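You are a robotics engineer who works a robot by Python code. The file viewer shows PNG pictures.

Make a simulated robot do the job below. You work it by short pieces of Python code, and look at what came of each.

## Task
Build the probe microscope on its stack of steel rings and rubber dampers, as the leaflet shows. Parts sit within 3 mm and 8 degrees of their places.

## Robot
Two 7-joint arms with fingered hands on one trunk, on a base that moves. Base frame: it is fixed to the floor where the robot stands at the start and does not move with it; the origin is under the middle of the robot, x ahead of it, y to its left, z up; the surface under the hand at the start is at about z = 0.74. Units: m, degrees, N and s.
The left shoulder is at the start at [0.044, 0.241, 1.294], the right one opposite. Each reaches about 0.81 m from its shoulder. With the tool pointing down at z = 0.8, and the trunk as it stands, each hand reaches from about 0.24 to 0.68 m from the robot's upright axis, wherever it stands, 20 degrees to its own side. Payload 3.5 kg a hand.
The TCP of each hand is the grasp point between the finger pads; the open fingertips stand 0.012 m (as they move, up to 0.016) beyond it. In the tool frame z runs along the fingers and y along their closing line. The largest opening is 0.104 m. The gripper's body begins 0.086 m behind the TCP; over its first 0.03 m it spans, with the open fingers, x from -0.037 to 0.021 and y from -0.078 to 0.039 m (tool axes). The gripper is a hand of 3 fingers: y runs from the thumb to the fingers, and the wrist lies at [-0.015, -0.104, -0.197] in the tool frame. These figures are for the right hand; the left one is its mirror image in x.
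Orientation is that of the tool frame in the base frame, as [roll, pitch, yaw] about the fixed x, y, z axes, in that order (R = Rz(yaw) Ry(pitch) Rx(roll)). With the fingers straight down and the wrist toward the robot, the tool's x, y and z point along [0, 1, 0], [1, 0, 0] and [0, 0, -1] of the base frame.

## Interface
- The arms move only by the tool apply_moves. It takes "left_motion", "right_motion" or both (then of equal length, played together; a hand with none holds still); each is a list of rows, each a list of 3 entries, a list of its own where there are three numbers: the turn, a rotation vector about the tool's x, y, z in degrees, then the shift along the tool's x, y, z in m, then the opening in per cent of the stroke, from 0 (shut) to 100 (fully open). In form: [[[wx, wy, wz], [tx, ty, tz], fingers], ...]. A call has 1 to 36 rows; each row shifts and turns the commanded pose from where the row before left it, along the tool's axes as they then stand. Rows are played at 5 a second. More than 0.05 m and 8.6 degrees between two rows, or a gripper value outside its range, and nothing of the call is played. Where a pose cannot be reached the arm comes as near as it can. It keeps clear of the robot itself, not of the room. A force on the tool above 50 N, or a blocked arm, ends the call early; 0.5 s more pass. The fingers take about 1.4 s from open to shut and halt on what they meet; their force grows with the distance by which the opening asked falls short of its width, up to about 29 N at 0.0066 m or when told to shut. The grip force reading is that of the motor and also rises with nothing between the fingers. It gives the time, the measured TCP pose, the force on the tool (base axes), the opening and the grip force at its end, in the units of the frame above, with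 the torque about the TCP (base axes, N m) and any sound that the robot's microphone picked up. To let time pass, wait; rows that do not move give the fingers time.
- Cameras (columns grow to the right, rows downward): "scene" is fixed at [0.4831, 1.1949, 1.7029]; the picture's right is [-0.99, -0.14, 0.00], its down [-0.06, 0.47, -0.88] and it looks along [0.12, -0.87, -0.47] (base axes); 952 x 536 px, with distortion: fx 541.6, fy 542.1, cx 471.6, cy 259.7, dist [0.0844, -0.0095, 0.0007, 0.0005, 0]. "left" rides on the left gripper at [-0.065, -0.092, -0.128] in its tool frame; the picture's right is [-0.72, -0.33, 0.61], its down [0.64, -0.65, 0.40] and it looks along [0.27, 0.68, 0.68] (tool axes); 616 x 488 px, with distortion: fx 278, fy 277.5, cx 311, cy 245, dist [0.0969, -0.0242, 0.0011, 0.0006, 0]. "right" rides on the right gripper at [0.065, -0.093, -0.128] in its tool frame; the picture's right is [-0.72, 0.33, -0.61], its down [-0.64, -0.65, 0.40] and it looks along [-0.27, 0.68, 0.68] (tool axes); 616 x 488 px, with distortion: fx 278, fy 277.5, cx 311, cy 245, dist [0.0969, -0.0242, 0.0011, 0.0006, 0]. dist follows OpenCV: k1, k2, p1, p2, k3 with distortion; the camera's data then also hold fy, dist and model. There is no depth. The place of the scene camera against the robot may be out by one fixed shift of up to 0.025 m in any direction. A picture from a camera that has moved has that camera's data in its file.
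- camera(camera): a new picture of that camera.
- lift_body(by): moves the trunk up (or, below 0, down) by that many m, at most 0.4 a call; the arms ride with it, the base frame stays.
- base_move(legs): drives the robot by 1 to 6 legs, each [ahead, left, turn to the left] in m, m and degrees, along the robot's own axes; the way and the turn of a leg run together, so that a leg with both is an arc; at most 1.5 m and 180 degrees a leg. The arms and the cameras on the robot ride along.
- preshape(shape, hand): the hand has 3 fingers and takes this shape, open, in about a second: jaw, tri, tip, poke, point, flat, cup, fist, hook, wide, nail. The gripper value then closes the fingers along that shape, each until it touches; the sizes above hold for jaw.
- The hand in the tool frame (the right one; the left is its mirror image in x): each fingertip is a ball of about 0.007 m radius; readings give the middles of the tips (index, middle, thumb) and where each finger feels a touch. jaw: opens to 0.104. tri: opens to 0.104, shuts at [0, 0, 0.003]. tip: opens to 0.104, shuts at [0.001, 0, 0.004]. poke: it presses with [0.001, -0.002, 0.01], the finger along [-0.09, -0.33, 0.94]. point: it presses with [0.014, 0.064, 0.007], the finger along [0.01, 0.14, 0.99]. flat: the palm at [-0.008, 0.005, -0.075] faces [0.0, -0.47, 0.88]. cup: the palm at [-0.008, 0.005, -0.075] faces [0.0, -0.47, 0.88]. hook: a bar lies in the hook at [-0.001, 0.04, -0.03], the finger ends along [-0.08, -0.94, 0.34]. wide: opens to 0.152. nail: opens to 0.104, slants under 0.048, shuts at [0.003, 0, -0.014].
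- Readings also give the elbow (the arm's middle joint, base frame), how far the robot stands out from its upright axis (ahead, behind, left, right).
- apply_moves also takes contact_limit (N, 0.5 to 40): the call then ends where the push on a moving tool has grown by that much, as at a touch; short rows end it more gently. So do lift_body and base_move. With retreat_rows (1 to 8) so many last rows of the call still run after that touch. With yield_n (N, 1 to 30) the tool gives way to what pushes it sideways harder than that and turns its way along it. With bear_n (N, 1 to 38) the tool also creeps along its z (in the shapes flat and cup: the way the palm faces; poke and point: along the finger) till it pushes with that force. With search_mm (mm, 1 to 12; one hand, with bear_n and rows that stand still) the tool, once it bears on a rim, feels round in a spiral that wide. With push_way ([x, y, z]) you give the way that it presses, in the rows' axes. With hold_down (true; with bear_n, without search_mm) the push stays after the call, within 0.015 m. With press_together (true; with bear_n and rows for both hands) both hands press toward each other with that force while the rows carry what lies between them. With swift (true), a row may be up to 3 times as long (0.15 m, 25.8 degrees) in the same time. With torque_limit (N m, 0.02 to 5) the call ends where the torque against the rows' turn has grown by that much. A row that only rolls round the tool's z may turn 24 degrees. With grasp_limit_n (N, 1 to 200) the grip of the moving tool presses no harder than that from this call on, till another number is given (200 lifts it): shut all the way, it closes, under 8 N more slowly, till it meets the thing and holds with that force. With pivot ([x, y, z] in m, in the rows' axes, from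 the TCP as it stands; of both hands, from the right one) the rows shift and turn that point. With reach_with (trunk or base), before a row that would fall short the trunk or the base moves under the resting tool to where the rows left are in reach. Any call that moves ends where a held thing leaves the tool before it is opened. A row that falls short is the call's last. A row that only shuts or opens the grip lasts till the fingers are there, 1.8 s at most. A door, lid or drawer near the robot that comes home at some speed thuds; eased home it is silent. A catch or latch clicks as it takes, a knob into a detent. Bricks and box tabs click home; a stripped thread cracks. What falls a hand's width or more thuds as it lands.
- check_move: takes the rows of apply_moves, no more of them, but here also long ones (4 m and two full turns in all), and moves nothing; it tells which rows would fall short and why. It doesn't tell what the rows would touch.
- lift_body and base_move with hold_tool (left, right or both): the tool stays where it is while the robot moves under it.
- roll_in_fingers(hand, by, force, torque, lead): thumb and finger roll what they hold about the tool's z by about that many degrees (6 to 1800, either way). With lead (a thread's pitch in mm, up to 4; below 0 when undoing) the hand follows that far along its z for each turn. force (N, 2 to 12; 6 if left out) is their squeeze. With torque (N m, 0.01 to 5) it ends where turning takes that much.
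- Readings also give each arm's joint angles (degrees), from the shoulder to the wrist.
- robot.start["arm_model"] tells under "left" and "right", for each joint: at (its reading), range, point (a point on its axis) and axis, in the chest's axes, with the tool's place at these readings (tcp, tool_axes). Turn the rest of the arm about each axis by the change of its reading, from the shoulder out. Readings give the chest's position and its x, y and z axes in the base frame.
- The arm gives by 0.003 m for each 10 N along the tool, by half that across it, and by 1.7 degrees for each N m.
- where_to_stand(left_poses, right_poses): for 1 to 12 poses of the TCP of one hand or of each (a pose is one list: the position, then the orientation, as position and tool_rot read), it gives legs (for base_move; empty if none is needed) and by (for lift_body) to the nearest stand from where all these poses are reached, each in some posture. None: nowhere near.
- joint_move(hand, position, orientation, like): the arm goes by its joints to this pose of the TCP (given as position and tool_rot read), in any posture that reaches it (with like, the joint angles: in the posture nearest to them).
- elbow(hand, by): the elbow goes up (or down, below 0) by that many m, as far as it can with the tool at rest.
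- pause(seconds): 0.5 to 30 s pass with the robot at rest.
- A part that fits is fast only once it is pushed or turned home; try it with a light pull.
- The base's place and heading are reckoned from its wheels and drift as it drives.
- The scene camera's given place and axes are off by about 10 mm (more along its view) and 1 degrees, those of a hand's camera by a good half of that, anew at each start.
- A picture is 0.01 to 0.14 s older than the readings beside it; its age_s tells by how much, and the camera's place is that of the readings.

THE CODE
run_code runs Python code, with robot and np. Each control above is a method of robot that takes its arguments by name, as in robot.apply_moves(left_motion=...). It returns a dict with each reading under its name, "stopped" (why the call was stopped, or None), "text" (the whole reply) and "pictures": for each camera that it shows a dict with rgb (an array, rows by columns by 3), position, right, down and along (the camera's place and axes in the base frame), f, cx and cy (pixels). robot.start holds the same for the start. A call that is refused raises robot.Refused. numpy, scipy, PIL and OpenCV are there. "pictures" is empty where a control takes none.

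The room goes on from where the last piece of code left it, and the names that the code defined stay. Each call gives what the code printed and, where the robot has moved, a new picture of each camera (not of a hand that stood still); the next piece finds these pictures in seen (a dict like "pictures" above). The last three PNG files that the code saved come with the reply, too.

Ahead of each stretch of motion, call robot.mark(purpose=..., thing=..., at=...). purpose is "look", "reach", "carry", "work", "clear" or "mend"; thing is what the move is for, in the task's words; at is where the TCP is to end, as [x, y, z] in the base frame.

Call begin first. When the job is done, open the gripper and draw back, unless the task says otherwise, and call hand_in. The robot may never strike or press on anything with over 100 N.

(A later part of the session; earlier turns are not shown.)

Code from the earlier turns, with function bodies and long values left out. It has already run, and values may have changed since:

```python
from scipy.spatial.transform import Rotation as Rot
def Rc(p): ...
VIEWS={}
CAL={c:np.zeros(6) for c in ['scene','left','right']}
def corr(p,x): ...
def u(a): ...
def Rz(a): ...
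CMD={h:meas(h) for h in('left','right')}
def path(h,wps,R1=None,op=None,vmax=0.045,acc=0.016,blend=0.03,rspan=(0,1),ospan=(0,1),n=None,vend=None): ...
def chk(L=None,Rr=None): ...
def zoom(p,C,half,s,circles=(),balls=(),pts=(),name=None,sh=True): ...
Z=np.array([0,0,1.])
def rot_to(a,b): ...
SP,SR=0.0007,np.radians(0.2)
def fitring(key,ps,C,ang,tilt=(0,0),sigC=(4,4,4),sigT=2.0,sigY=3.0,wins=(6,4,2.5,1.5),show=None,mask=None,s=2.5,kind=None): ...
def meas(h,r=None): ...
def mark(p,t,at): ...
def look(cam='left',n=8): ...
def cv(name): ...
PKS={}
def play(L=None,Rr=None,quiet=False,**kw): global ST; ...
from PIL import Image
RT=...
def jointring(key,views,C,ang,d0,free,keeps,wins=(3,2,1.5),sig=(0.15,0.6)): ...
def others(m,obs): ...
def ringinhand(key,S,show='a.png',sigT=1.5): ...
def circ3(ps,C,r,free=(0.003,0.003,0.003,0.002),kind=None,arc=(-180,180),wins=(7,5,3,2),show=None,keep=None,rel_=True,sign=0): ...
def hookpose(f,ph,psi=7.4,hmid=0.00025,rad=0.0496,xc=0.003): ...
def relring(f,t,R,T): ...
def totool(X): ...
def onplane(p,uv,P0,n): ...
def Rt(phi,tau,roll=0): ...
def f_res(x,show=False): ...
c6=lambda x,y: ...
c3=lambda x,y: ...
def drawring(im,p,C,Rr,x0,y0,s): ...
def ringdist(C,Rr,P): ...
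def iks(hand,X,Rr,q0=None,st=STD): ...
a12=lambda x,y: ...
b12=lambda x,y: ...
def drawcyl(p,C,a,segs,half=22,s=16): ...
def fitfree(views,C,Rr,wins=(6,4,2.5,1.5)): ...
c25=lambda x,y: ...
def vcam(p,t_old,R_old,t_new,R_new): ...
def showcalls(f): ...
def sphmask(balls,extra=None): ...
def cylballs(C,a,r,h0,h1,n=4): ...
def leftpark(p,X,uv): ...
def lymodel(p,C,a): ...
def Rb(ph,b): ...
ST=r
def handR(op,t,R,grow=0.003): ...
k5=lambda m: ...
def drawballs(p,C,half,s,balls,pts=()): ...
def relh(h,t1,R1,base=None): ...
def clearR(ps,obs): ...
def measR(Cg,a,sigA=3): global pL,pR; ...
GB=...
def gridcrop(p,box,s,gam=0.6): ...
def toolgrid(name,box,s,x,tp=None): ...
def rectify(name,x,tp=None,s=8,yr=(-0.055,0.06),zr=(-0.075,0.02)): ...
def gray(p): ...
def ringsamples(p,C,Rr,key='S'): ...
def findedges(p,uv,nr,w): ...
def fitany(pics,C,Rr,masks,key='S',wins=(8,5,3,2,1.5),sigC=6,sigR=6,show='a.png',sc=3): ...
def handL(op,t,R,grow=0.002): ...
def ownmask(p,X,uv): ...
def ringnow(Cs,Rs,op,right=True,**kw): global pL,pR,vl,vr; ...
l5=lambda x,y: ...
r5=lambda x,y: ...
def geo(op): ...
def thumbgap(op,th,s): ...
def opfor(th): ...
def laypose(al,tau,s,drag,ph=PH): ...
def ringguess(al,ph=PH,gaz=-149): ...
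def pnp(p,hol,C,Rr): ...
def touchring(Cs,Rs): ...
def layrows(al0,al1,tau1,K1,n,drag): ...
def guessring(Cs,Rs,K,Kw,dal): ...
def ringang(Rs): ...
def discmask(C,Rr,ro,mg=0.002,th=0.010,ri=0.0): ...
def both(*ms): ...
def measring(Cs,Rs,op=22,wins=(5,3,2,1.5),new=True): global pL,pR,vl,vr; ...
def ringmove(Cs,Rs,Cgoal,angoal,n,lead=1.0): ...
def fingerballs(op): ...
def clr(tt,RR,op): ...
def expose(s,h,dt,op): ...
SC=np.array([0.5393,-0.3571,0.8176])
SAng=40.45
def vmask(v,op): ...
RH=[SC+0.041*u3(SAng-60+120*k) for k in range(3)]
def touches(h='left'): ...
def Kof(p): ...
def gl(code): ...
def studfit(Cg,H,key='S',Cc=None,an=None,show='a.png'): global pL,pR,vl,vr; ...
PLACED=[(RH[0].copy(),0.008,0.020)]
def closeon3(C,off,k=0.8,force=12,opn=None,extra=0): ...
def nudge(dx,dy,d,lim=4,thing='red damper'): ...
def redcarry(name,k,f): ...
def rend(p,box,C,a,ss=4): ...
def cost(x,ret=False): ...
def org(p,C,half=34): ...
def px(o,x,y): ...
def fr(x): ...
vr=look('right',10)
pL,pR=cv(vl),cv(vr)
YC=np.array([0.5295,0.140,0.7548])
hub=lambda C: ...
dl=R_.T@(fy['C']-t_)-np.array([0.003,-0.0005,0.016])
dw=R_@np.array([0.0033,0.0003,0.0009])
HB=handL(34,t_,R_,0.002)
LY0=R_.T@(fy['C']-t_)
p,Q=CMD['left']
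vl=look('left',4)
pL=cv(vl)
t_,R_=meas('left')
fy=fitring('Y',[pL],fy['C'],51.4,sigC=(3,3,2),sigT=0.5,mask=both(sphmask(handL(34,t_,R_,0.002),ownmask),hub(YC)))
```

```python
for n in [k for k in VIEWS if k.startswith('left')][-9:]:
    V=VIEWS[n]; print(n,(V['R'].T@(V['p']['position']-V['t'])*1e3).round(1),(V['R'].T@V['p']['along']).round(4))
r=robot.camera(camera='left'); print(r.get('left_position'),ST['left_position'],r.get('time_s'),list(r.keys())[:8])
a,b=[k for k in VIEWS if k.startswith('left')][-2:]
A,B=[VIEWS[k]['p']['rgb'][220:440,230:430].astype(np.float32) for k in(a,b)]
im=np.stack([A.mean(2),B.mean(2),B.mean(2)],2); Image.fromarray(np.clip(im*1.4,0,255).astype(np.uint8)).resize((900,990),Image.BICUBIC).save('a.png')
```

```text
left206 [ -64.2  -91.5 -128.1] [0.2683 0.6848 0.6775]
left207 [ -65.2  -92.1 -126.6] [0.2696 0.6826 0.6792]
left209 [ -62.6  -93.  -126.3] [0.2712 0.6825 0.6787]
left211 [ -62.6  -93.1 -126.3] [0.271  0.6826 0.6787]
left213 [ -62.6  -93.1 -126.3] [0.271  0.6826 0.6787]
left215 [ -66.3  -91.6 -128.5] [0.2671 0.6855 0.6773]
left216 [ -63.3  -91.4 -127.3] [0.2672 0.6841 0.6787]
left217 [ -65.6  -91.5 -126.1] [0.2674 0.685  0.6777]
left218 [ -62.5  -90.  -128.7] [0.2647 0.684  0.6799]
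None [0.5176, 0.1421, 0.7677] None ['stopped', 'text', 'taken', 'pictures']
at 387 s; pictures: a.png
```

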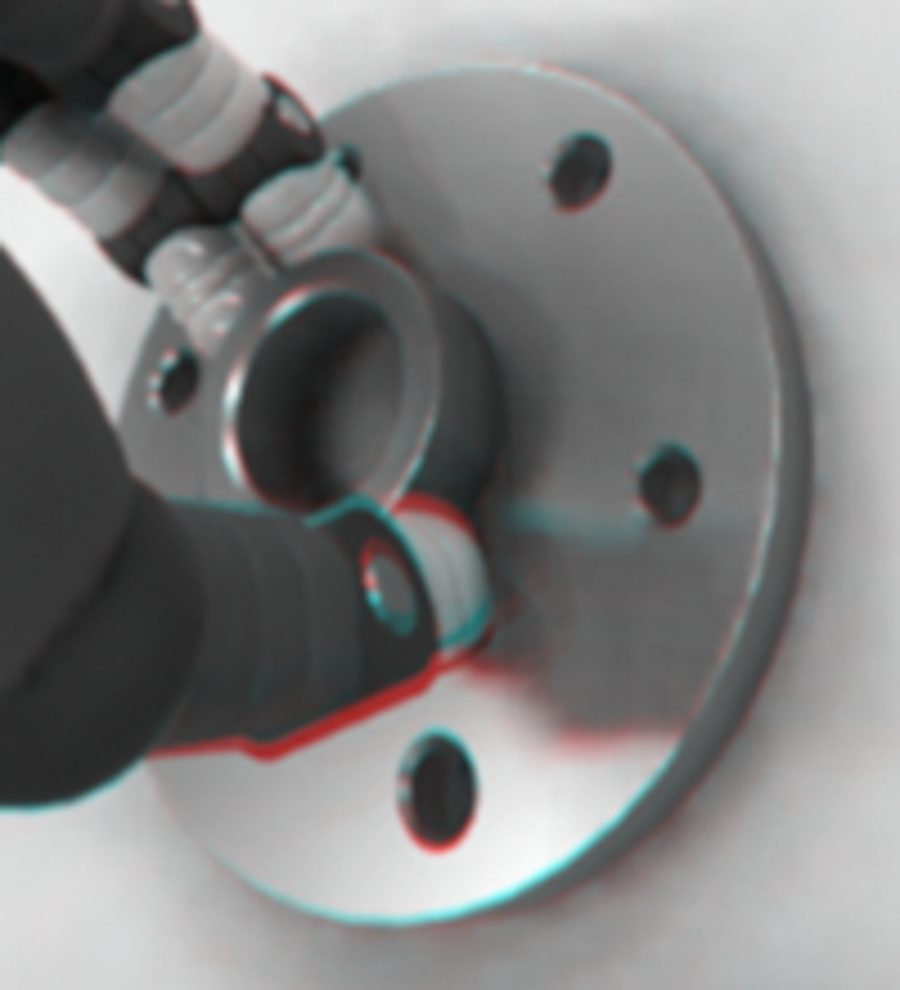

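```python
MT={}
for h in('left','right'):
    vs_=[V for k,V in VIEWS.items() if V['cam']==h and 'R' in V]
    P=np.array([V['R'].T@(V['p']['position']-V['t']) for V in vs_]); Q=Rot.from_matrix([V['R'].T@Rc(V['p']).T for V in vs_]); Qm=Q.mean()
    MT[h]=(np.median(P,0),Qm.as_matrix()); print(h,len(P),(MT[h][0]*1e3).round(2),(1.48*np.median(abs(P-MT[h][0]),0)*1e3).round(2),np.degrees((Q*Qm.inv()).as_rotvec().std(0)).round(2))
def toolof(v):
    """tool pose rigidly tied to the (registered) camera of this view: free of the reading's noise"""
    V=VIEWS[v]; h=V['cam']; m,Qm=MT[h]; raw=V['p']; Rraw=Rc(raw).T@Qm.T; traw=raw['position']-Rraw@m
    a=corr(raw,CAL[h]); b=cv(v); Q=Rc(b).T@Rc(a)
    return b['position']+Q@(traw-a['position']),Q@Rraw
def inhand(v,X): t,R=toolof(v); return R.T@(np.array(X)-t)
for v in['left215','left216','left217','left218']:
    t_,R_=toolof(v); f=fitring('Y',[cv(v)],fy['C'],51.4,sigC=(3,3,2),sigT=0.5,mask=both(sphmask(handL(50 if v<'left217' else 34,t_,R_,0.002),ownmask),hub(YC))); print(v,(inhand(v,f['C'])*1e3).round(1),t_)
```

```text
left 137 [ -64.06  -92.44 -127.81] [0.95 0.81 1.15] [0.08 0.08 0.09]
right 83 [  64.01  -91.75 -127.62] [0.58 1.29 1.08] [0.07 0.08 0.08]
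ring Y [0.5297 0.1391 0.7558] ang 51.64 tilt [-0.18 -0.22] dr [-0.18  0.    0.05  0.2 ] n [110] mad [0.15] sd [0.1  0.1  0.17] [0.09 0.11 0.07]
left215 [ 2.1 -3.7 16.6] [0.5334 0.1373 0.7725]
ring Y [0.5294 0.141  0.754 ] ang 51.51 tilt [ 0.01 -0.14] dr [-0.1   0.    0.06  0.25] n [96] mad [0.16] sd [0.13 0.13 0.2 ] [0.1  0.12 0.08]
left216 [ 5.8 -1.1 12.9] [0.5309 0.1353 0.7669]
ring Y [0.5302 0.1403 0.7541] ang 51.34 tilt [ 0.04 -0.41] dr [-0.07  0.    0.27  0.28] n [102] mad [0.13] sd [0.09 0.09 0.15] [0.09 0.11 0.07]
left217 [ 2.5 -0.6 12.7] [0.5309 0.1378 0.7668]
ring Y [0.5301 0.1409 0.7557] ang 51.32 tilt [ 0.08 -0.15] dr [-0.09  0.    0.28  0.29] n [103] mad [0.14] sd [0.09 0.09 0.15] [0.09 0.11 0.08]
left218 [ 2.8 -1.2 12.7] [0.5315 0.1382 0.7683]
at 387 s; pictures: none, as the robot has not moved
```

```python
t_,R_=toolof('left218'); CMD['left']=(np.array([0.5305,0.1375,0.7665]),CMD['left'][1]); PKS['left']=np.diag([0.0008]*3+[SR]*3)**2
p,Q=CMD['left']; mark('carry','brass plate',p+0.013*Z)
r=play([(p,Q,0)]*3+[(p+z*Z,Q,0) for z in(0.002,0.005,0.009,0.013)]+[(p+0.013*Z,Q,0)]*2,grasp_limit_n=28)
def yinhand(op=34,show=None,L=None):
    global vl,pL,fy
    vl=look('left',4); pL=cv(vl); t_,R_=toolof(vl); C=t_+R_@(LY if L is None else L); an=ringang(R_@RY)
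    fy=fitring('Y',[pL],C,an,sigC=(3,3,3),sigT=2,mask=both(sphmask(handL(op,t_,R_,0.002),ownmask),hub(C)),show=show)
    print('in hand',(inhand(vl,fy['C'])*1e3).round(1),'axis',np.degrees(R_.T@fy['a'])[:2].round(2)); return inhand(vl,fy['C']),R_.T@fy['R']
LY=np.array([0.0028,-0.001,0.0127]); RY=R_.T@Rz(51.3)
LY,RY=yinhand(show='a.png')
```

```text
t=388.6 left stop=None pos=[0.5295 0.1383 0.7781] rot=[179.7, 0.1, 95.8] err=[-1.   0.8 -1.4] [-0.1 -0.1  0.2] F=[-0.6, 0.2, -6.8] M=[-0.03, 0.01, -0.01] open=0.0259 grip=28.1
   tips [[-0.0044, 0.0193, 0.0037], [0.0111, 0.0206, 0.0043], [0.0, -0.0236, 0.0032]] q [-37.0, 43.4, 33.5, 117.5, 28.9, -56.5, 41.9] chest [0.0227, -0.1951, 1.174]
   > left_mean force: [-0.41, -0.17, -7.0]
   > left_touch: [[-0.0044, 0.0176, 0.0032], [0.0088, 0.0163, 0.0044], [0.0007, -0.0197, 0.0029]]
ring Y [0.5299 0.1403 0.765 ] ang 51.68 tilt [-0.03  1.55] dr [-0.07  0.    0.28  0.17] n [97] mad [0.16] sd [0.09 0.1  0.16] [0.1  0.13 0.08]
in hand [ 3.4 -0.6 13.3] axis [1.44 0.42]
at 389 s; pictures: scene, left, a.png
```

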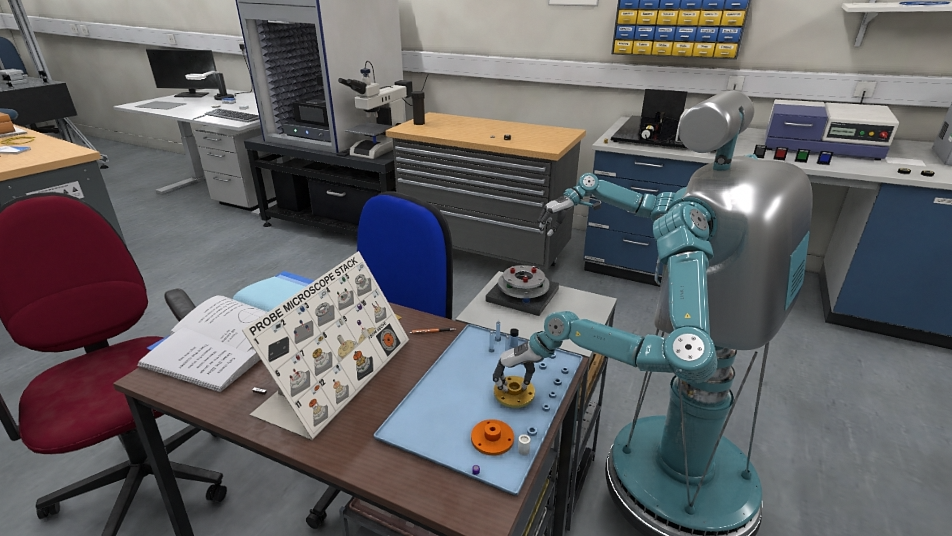

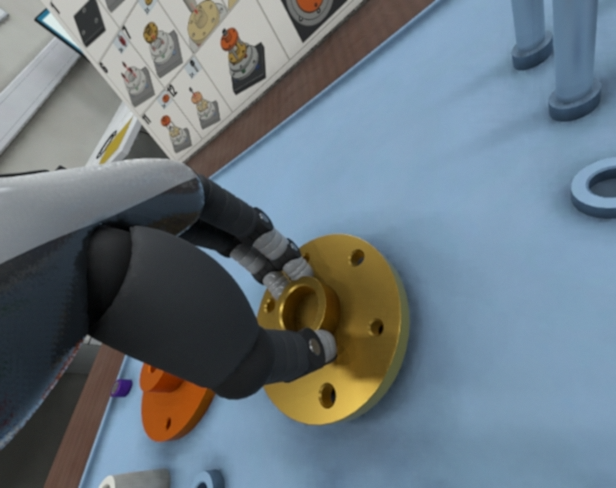

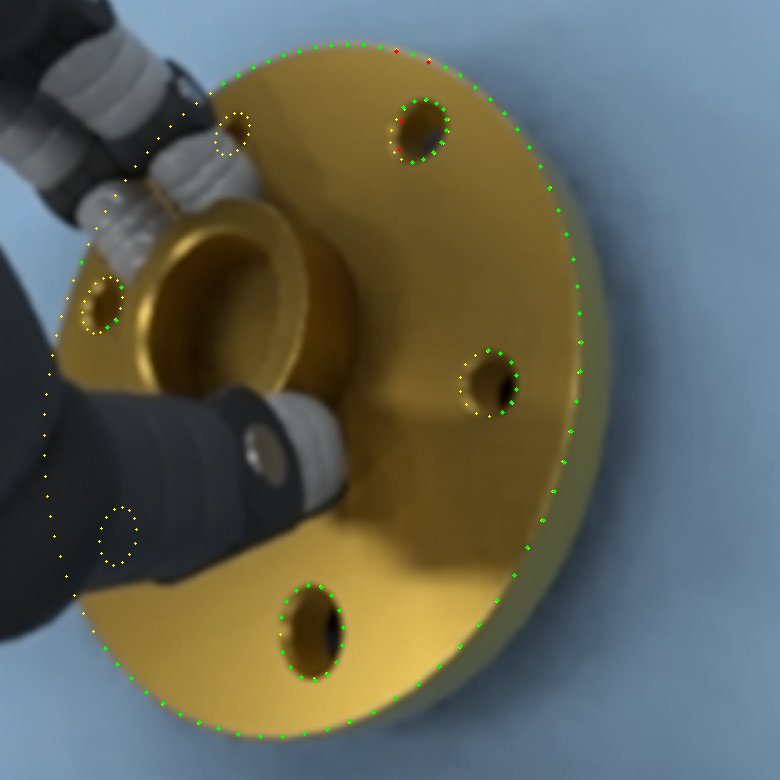

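```python
YAng=SAng-60; print([np.degrees(np.arctan2(*(h-SC)[1::-1])).round(2) for h in RH],YAng)
Rg=Rz(YAng)@RY.T; Cgo=np.r_[SC[:2],0.8565]; tg=Cgo-Rg@LY; print(tg,Rot.from_matrix(Rg).as_euler('xyz',degrees=True))
t0=CMD['left'][0]
ps=path('left',[[t0[0],t0[1]-0.01,0.876],[0.535,-0.15,0.884],[tg[0],tg[1]+0.01,0.884],tg],Rg,0,blend=0.05,acc=0.007,vend=0.006,vmax=0.042,rspan=(0.12,0.88))
print(len(ps),[(round(p[1],3),round(p[2]-0.0233,3)) for p,_,_ in ps]); chk(ps)
mark('carry','brass plate',tg-0.015*Z); r=play(ps)
LY,RY=yinhand(show='a.png')
```

```text
[np.float64(-19.55), np.float64(100.45), np.float64(-139.55)] -19.549999999999997
[ 0.5361 -0.359   0.8697] [179.5773  -1.4392  23.8157]
20 [(np.float64(0.137), np.float64(0.76)), (np.float64(0.136), np.float64(0.772)), (np.float64(0.134), np.float64(0.791)), (np.float64(0.131), np.float64(0.816)), (np.float64(0.114), np.float64(0.843)), (np.float64(0.077), np.float64(0.854)), (np.float64(0.035), np.float64(0.855)), (np.float64(-0.006), np.float64(0.857)), (np.float64(-0.048), np.float64(0.858)), (np.float64(-0.089), np.float64(0.859)), (np.float64(-0.131), np.float64(0.86)), (np.float64(-0.172), np.float64(0.861)), (np.float64(-0.214), np.float64(0.861)), (np.float64(-0.253), np.float64(0.861)), (np.float64(-0.286), np.float64(0.861)), (np.float64(-0.313), np.float64(0.86)), (np.float64(-0.335), np.float64(0.859)), (np.float64(-0.35), np.float64(0.855)), (np.float64(-0.357), np.float64(0.849)), (np.float64(-0.359), np.float64(0.846))]
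every row is in reach
left fingertips at the last pose, as now bent (base frame): [[0.532, -0.374, 0.866], [0.547, -0.367, 0.867], [0.518, -0.332, 0.867]]
t=393.2 left stop=None pos=[ 0.5355 -0.36    0.8714] rot=[179.7, -1.4, 24.0] err=[-0.6 -1.   1.7] [ 0.1  0.1 -0.4] F=[-0.7, 0.6, -6.7] M=[0.02, 0.01, -0.01] open=0.0258 grip=28.4
   tips [[-0.0044, 0.0193, 0.0037], [0.0111, 0.0206, 0.0043], [0.0, -0.0236, 0.0032]] q [53.9, 27.0, -44.1, 95.1, 43.5, -73.2, 8.1] chest [0.0221, -0.1947, 1.1755]
   > left_touch: [[-0.0039, 0.0167, 0.0043], [0.0096, 0.0165, 0.0047], [0.0014, -0.0201, 0.0027]]
ring Y [ 0.5388 -0.3582  0.8563] ang -20.65 tilt [0.58 0.41] dr [ 0.21 -0.    0.29  0.24] n [103] mad [0.23] sd [0.12 0.06 0.16] [0.14 0.1  0.08]
in hand [ 4.  -0.7 14.3] axis [2.07 0.16]
at 393 s; pictures: scene, left, a.png
```

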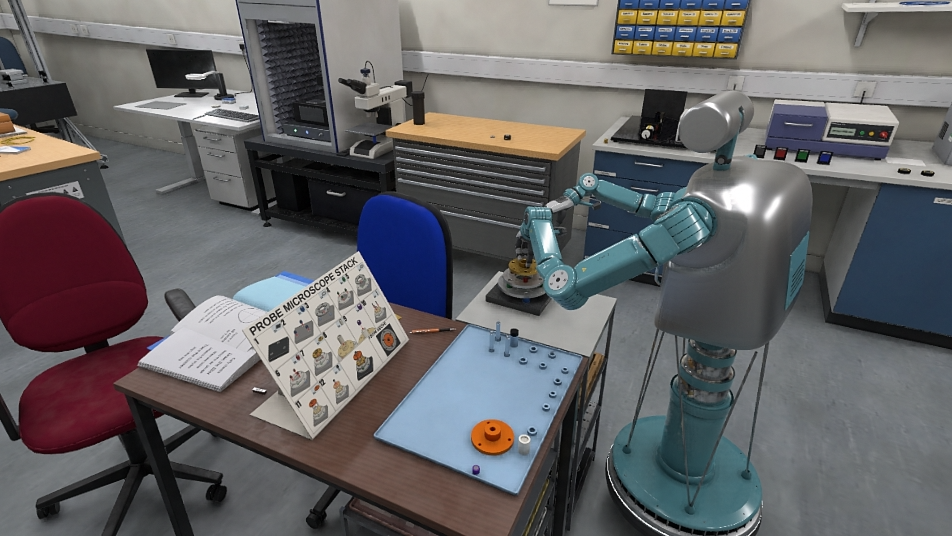

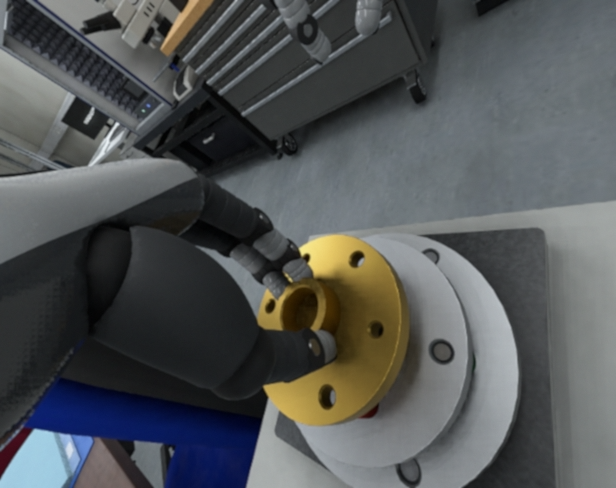

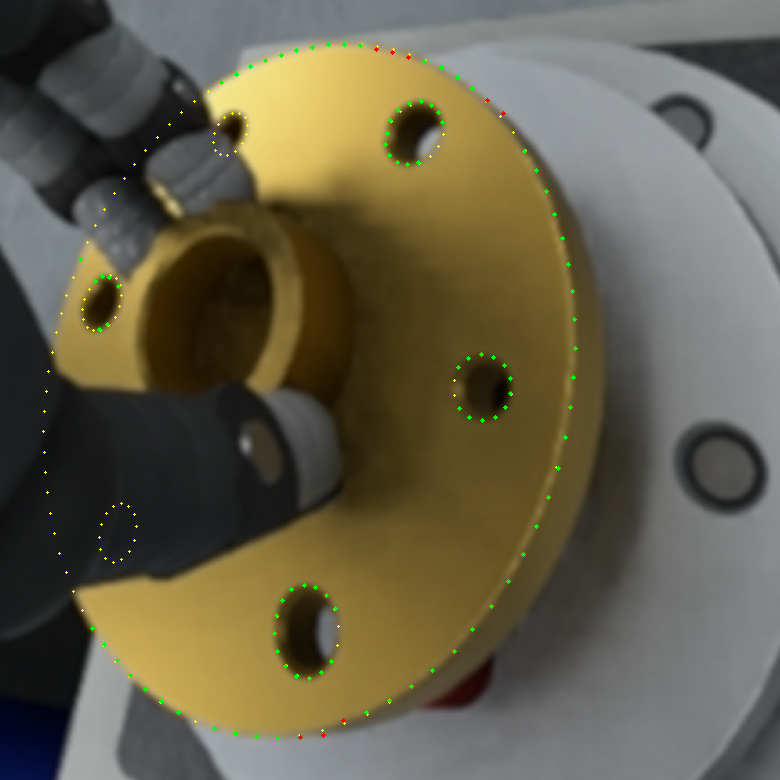

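```python
def ymeas(new=True,op=34):
    global vl,vr,pL,pR,fy,LY,RY
    if new: vl=look('left',4); vr=look('right',4)
    t_,R_=toolof(vl); C=t_+R_@LY; Ry=R_@RY; HB=handL(op,t_,R_,0.003)
    mk=others(both(sphmask(HB+GB),discmask(C,Ry,0.052,0.003)),PLACED)
    jointring('S',[vl,vr],SC,SAng,RT['S'],{},[both(mk,ownmask),mk]); pL,pR=cv(vl),cv(vr)
    t_,R_=toolof(vl); C=t_+R_@LY; Ry=R_@RY; tl=np.degrees(Ry[:2,2])
    fl=fitring('Y',[pL],C,ringang(Ry),tl,sigC=(2,2,2),sigT=1,mask=both(sphmask(HB,ownmask),hub(C)),wins=(4,2.5,1.5))
    f2=fitring('Y',[pL,pR],fl['C'],fl['ang'],fl['tilt'],sigC=(2,2,2),sigT=1,mask=lambda p,X,uv:(sphmask(HB,ownmask) if p is pL else sphmask(HB))(p,X,uv)&hub(C)(p,X,uv),wins=(3,2,1.5),show='a.png')
    for f in(fl,f2):
        print('  centre',((f['C']-SC)*1e3).round(1),'holes',[((f['C']+f['R']@np.r_[0.041*u(120*k),-0.010]-RH[k]-0.022*Z)*1e3).round(1).tolist() for k in range(3)])
    fy=f2; LY,RY=inhand(vl,fl['C']),R_.T@fl['R']; print('in hand',(LY*1e3).round(1)); return fl,f2
vr=look('right',4)
fl,f2=ymeas(False)
Image.fromarray(zoom(pR,SC+0.025*Z,85,6)).save('b.png')
```

```text
left220 [ 0.03  0.05 -0.03] [-0.2  0.2  0.3] mad 0.13 of:1.3 on:0.0
right221 [0.13 0.06 0.05] [-0.3  0.2  0.5] mad 0.15 cn:0.1 of:0.1 on:-0.1
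[ 0.5393 -0.3571  0.8176] 40.45 {'ro': np.float64(69.49), 'ri': np.float64(30.11), 'ho': np.float64(5.7), 'hi': np.float64(4.62), 'Ro': np.float64(57.0), 'Ri': np.float64(40.99), 'e_on': np.float64(-0.31), 'e_f': np.float64(0.1)}
ring Y [ 0.5394 -0.358   0.8563] ang -20.5 tilt [0.18 0.33] dr [ 0.19 -0.    0.3   0.24] n [100] mad [0.19] sd [0.11 0.06 0.15] [0.14 0.1  0.08]
ring Y [ 0.5395 -0.3581  0.8558] ang -20.54 tilt [0.82 0.55] dr [ 0.27 -0.    0.21  0.24] n [99, 77] mad [0.18, 0.31] sd [0.05 0.03 0.07] [0.12 0.07 0.08]
  centre [ 0.1 -0.9 38.7] holes [[-0.2, -1.6, 6.7], [0.7, -0.9, 6.5], [-0.4, -0.5, 7.0]]
  centre [ 0.2 -1.  38.2] holes [[-0.2, -1.7, 5.8], [0.7, -0.9, 6.0], [-0.4, -0.5, 6.9]]
in hand [ 4.  -0.7 14.2]
at 393 s; pictures: a.png, b.png
```

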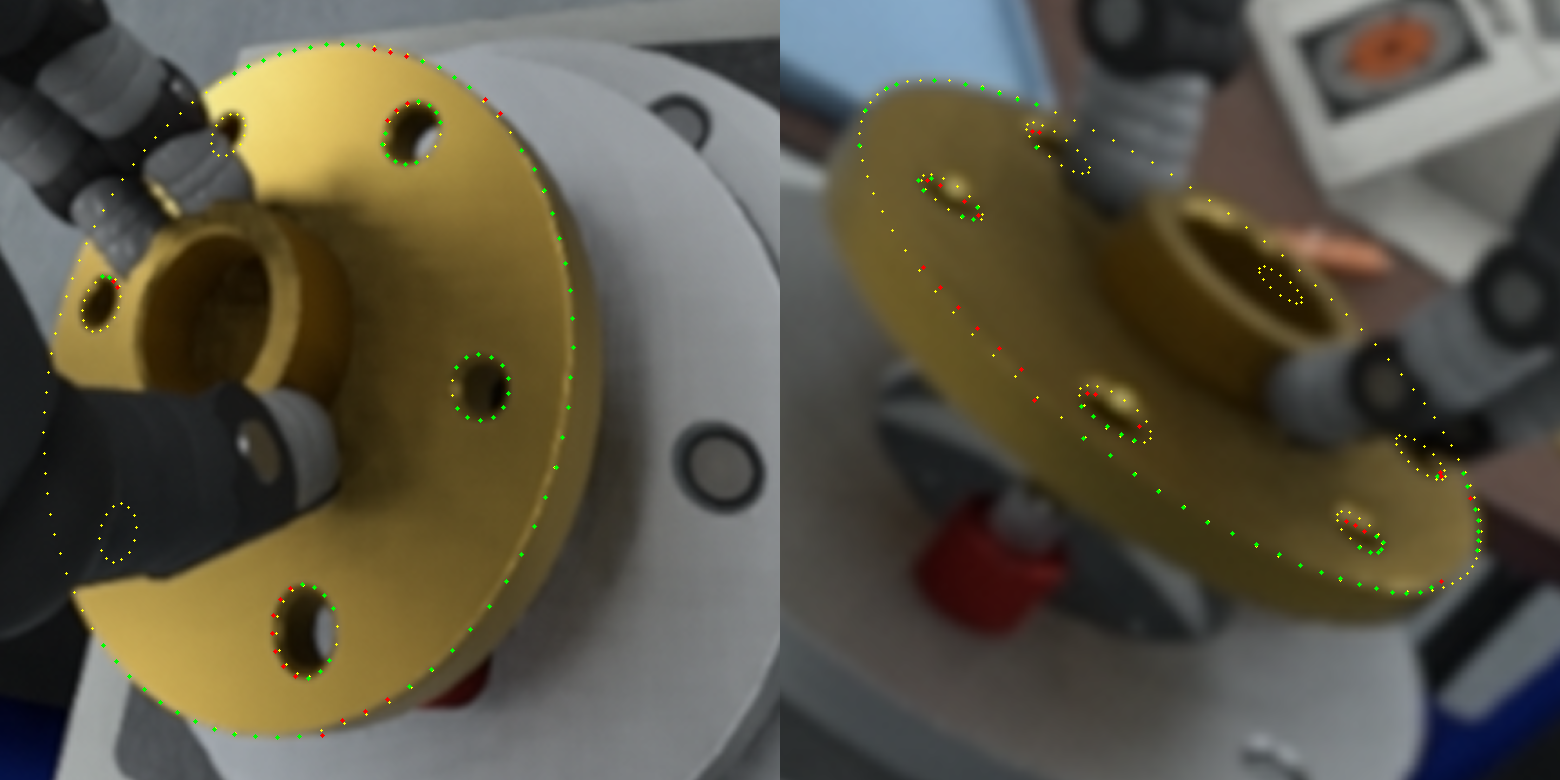

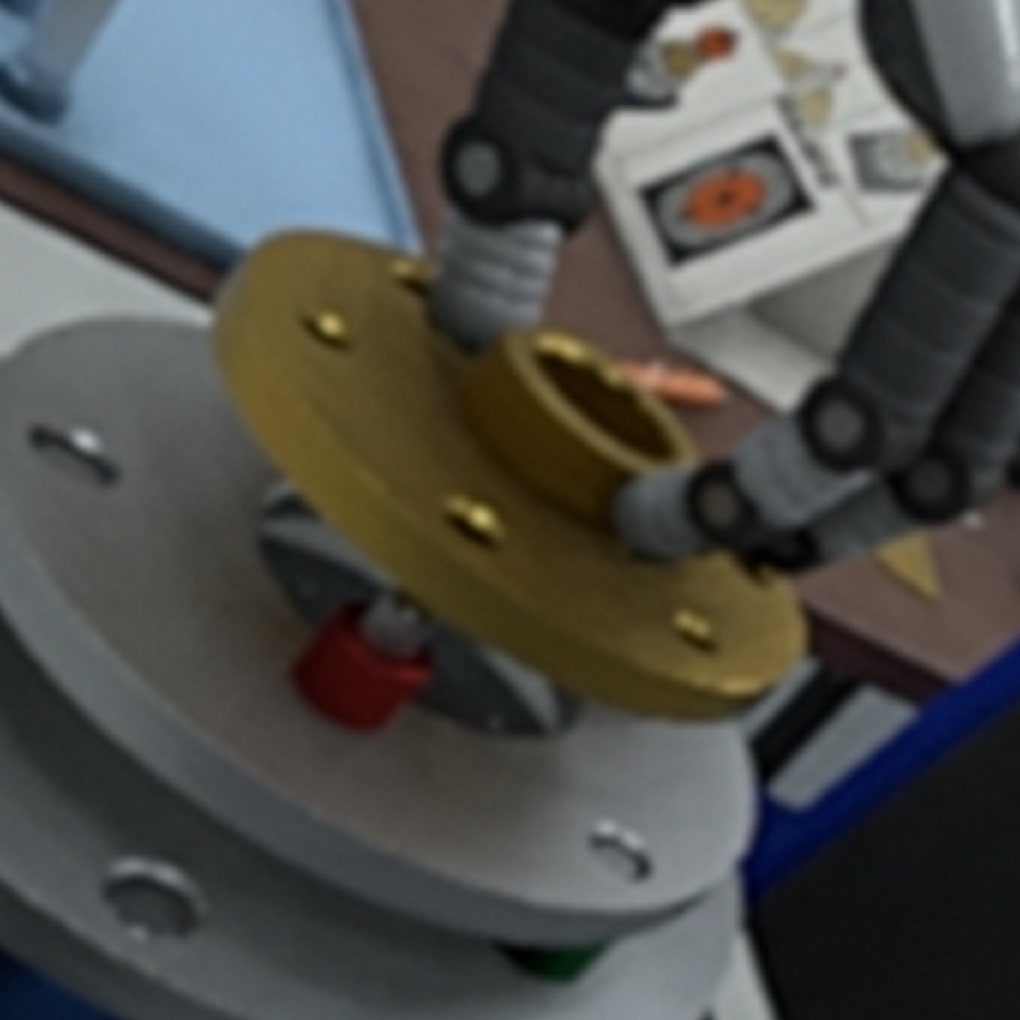

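```python
def fixdown(thing,C,Rm,Cgoal,angoal,drops,lim,v=None,**kw):
    """level, turn and centre the held part (pose C,Rm) and lower it by the listed drops"""
    t,R=toolof(v or vl); Q=Rz(angoal-ringang(Rm))@rot_to(Rm[:,2],Z); t1=np.r_[Cgoal[:2],C[2]]+Q@(t-C); p,R0=CMD['left']
    rv=Rot.from_matrix(Q).as_rotvec(); ps=[]
    for i,d in enumerate(drops):
        k=0.65 if i==0 else 1; ps.append((p+(t1-t)*k-d*Z,Rot.from_rotvec(rv*k).as_matrix()@R0,0))
    mark('carry',thing,ps[-1][0]); return play(ps,contact_limit=lim,**kw)
Cm=(fl['C']+f2['C'])/2; Rm=Rot.from_matrix([fl['R'],f2['R']]).mean().as_matrix()
r=fixdown('brass plate',Cm,Rm,SC,YAng,[0.001,0.003,0.0055,0.008,0.011,0.014,0.0175],5.5)
fl,f2=ymeas()
Image.fromarray(zoom(pR,SC+0.025*Z,85,6)).save('b.png')
```

```text
t=394.9 left stop=stopped in row 6 (left hand): the force on the tool changed by as much as was asked; the commanded pose now lies on the row's line, as far along as the tool got pos=[ 0.5345 -0.3599  0.8636] rot=[179.8, -1.9, 25.3] err=[-0.6 -1.4 10.5] [0.  0.1 0. ] F=[1.0, 1.4, -4.5] M=[-0.04, 0.01, 0.0] open=0.0243 grip=27.9
   tips [[-0.0079, 0.0188, 0.0041], [0.0105, 0.0206, 0.0039], [0.0008, -0.0238, 0.003]] q [53.1, 26.9, -44.4, 95.2, 41.7, -72.8, 9.4] chest [0.0219, -0.1945, 1.1754]
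   > left_touch: [[-0.0064, 0.0164, 0.0036], [0.0089, 0.0166, 0.0036], [0.0015, -0.0199, 0.0033]]
left222 [-0.1   0.14 -0.03] [-0.7 -0.4  0.6] mad 0.1 of:0.5 on:0.0
right223 [0.12 0.06 0.04] [-0.2  0.2  0.5] mad 0.1 cn:0.0 of:0.1 on:-0.0
[ 0.5393 -0.3571  0.8176] 40.45 {'ro': np.float64(69.49), 'ri': np.float64(30.11), 'ho': np.float64(5.7), 'hi': np.float64(4.62), 'Ro': np.float64(57.0), 'Ri': np.float64(40.99), 'e_on': np.float64(-0.31), 'e_f': np.float64(0.1)}
ring Y [ 0.5397 -0.3574  0.85  ] ang -23.27 tilt [-0.47 -0.16] dr [ 0.24 -0.    0.28  0.27] n [98] mad [0.19] sd [0.1  0.05 0.14] [0.16 0.12 0.09]
ring Y [ 0.5397 -0.3574  0.8496] ang -23.29 tilt [ 0.2  -0.05] dr [ 0.26 -0.    0.2   0.28] n [97, 76] mad [0.22, 0.29] sd [0.05 0.03 0.07] [0.12 0.08 0.08]
  centre [ 0.4 -0.3 32.4] holes [[-0.5, -2.7, 0.7], [3.1, 0.1, 0.5], [-1.2, 1.8, 0.1]]
  centre [ 0.4 -0.3 32. ] holes [[-0.6, -2.8, -0.2], [3.0, 0.1, 0.0], [-1.3, 1.8, 0.1]]
in hand [ 3.9 -0.3 13.9]
at 395 s; pictures: scene, left, a.png, b.png
```

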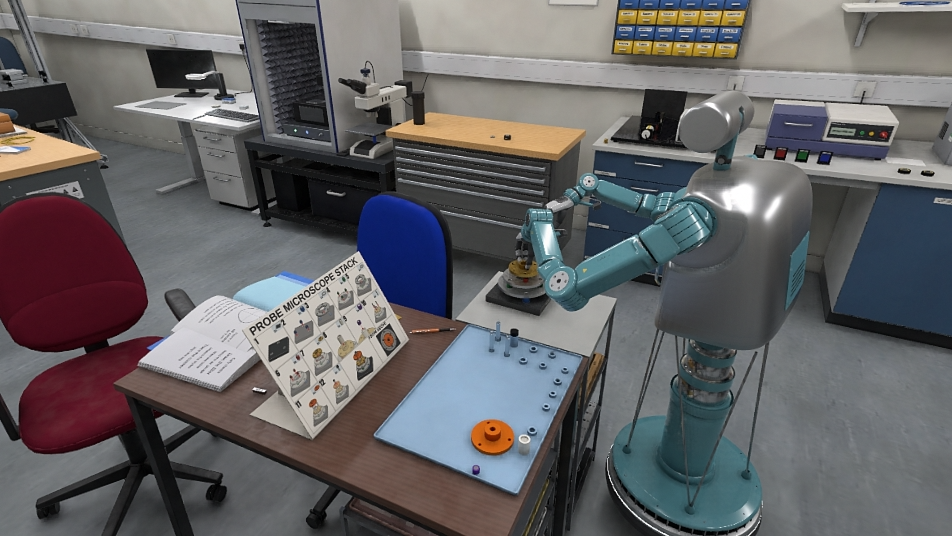

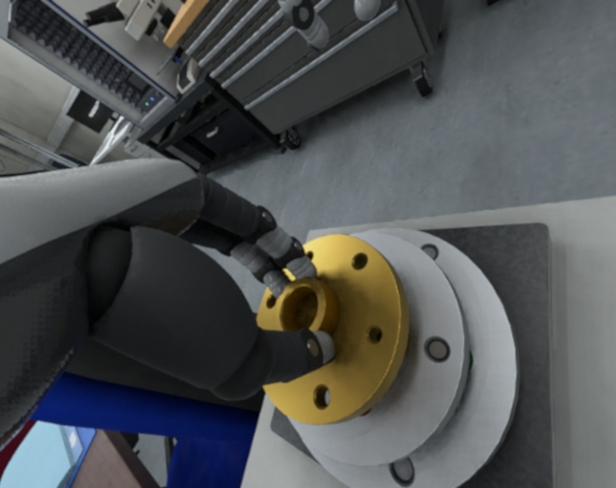

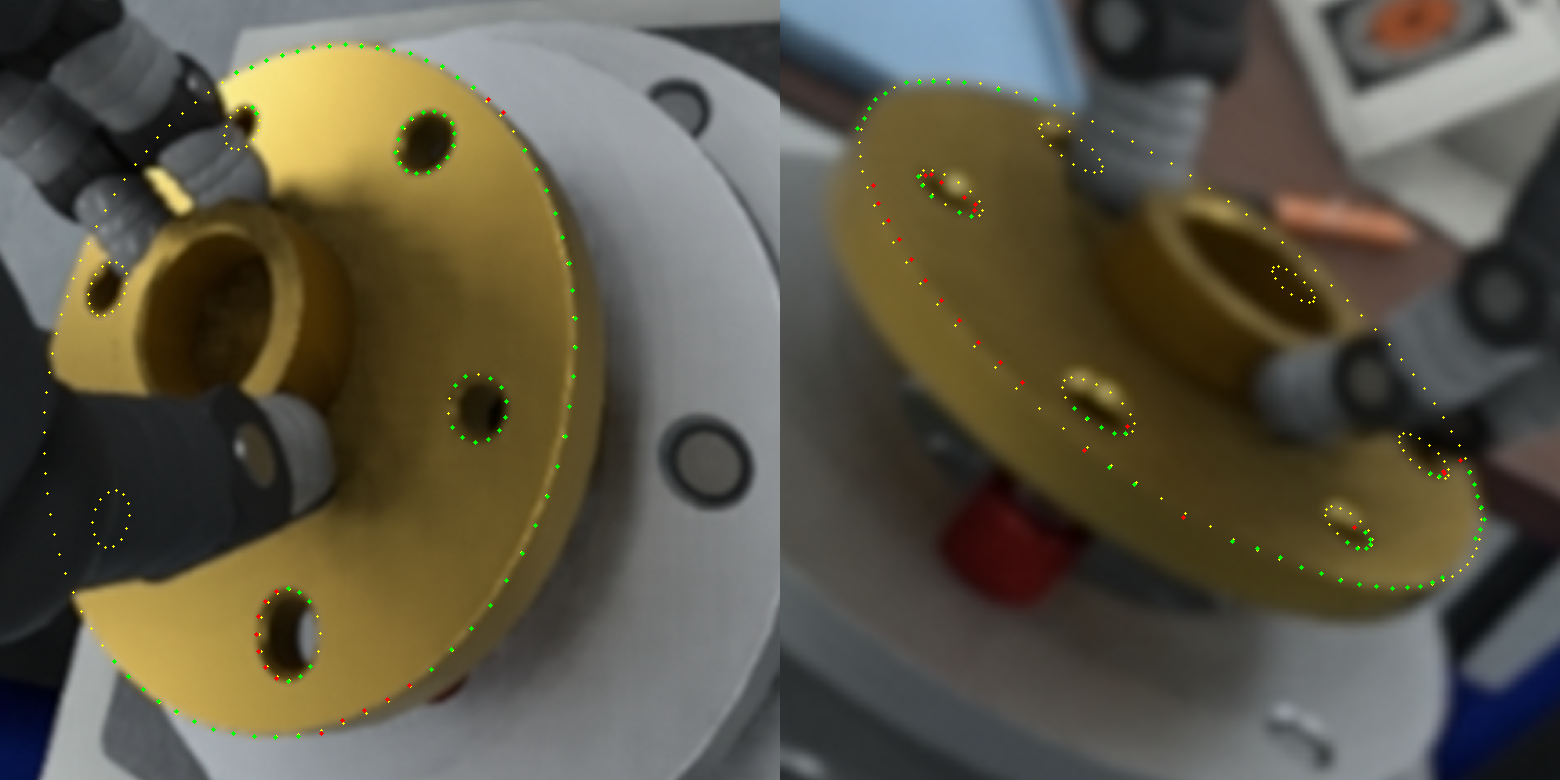

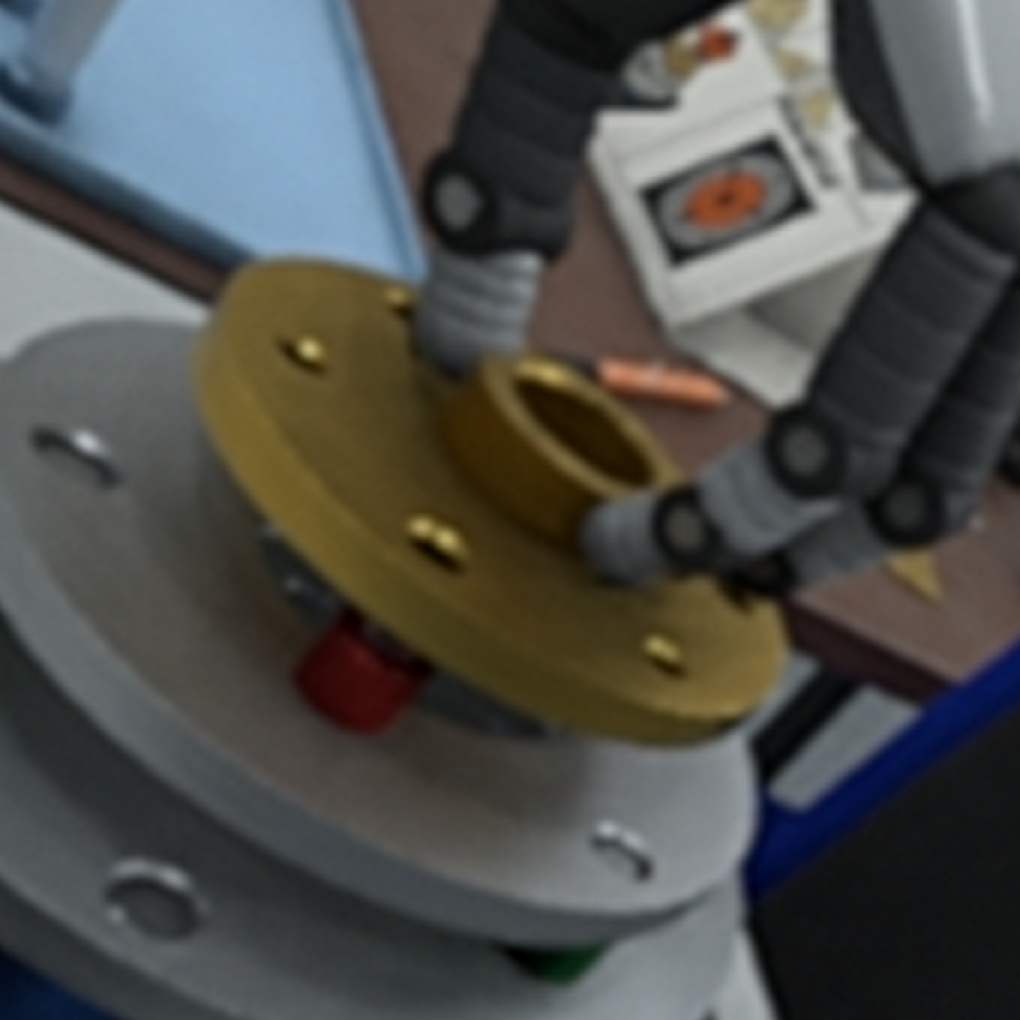

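```python
CMD['left']=toolof(vl); PKS['left']=np.diag([0.0006]*3+[SR]*3)**2
Cm=(fl['C']+f2['C'])/2; Rm=Rz(-23.28)
r=fixdown('brass plate',Cm,Rm,SC,YAng+0.1,[-0.0010,-0.0006,0.0008,0.003,0.006,0.009,0.0115],5.0)
fl,f2=ymeas()
Image.fromarray(zoom(pR,SC+0.025*Z,85,6)).save('b.png')
```

```text
t=396.5 left stop=stopped in row 6 (left hand): the force on the tool changed by as much as was asked; the commanded pose now lies on the row's line, as far along as the tool got pos=[ 0.5334 -0.3585  0.8625] rot=[179.9, -2.1, 28.9] err=[-2.2  0.9 10.2] [ 0.3 -0.  -0.2] F=[-0.3, -0.2, -4.4] M=[0.02, 0.04, -0.07] open=0.0252 grip=28.1
   tips [[-0.007, 0.02, 0.0043], [0.0114, 0.0199, 0.0033], [-0.0006, -0.0237, 0.0028]] q [52.5, 26.4, -44.5, 96.4, 38.3, -74.2, 13.8] chest [0.0219, -0.1946, 1.1754]
   > left_touch: [[-0.005, 0.0161, 0.0041], [0.0102, 0.0164, 0.0033], [-0.0004, -0.0204, 0.0029]]
left224 [ 0.04  0.11 -0.03] [-0.5  0.4  0.8] mad 0.12 of:0.6 on:0.0
right225 [0.12 0.05 0.06] [-0.2  0.1  0.4] mad 0.17 cn:0.5 of:0.2 on:-0.1
[ 0.5393 -0.3571  0.8176] 40.45 {'ro': np.float64(69.49), 'ri': np.float64(30.11), 'ho': np.float64(5.7), 'hi': np.float64(4.62), 'Ro': np.float64(57.0), 'Ri': np.float64(40.99), 'e_on': np.float64(-0.31), 'e_f': np.float64(0.1)}
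ring Y [ 0.5381 -0.3568  0.8493] ang -16.4 tilt [-1.32 -1.21] dr [ 0.25 -0.    0.29 -0.69] n [96] mad [0.2] sd [0.12 0.05 0.16] [0.18 0.12 0.09]
ring Y [ 0.538  -0.3568  0.849 ] ang -16.32 tilt [-0.89 -1.27] dr [ 0.27 -0.    0.28  0.27] n [97, 80] mad [0.19, 0.39] sd [0.06 0.03 0.07] [0.12 0.08 0.08]
  centre [-1.2  0.3 31.7] holes [[-0.3, 2.7, 0.3], [-3.2, 0.0, 0.3], [0.5, -1.1, -1.6]]
  centre [-1.3  0.3 31.4] holes [[-0.4, 2.7, -0.2], [-3.4, 0.0, 0.1], [0.5, -1.2, -1.7]]
in hand [ 3.7 -0.4 14. ]
at 396 s; pictures: scene, left, a.png, b.png
```

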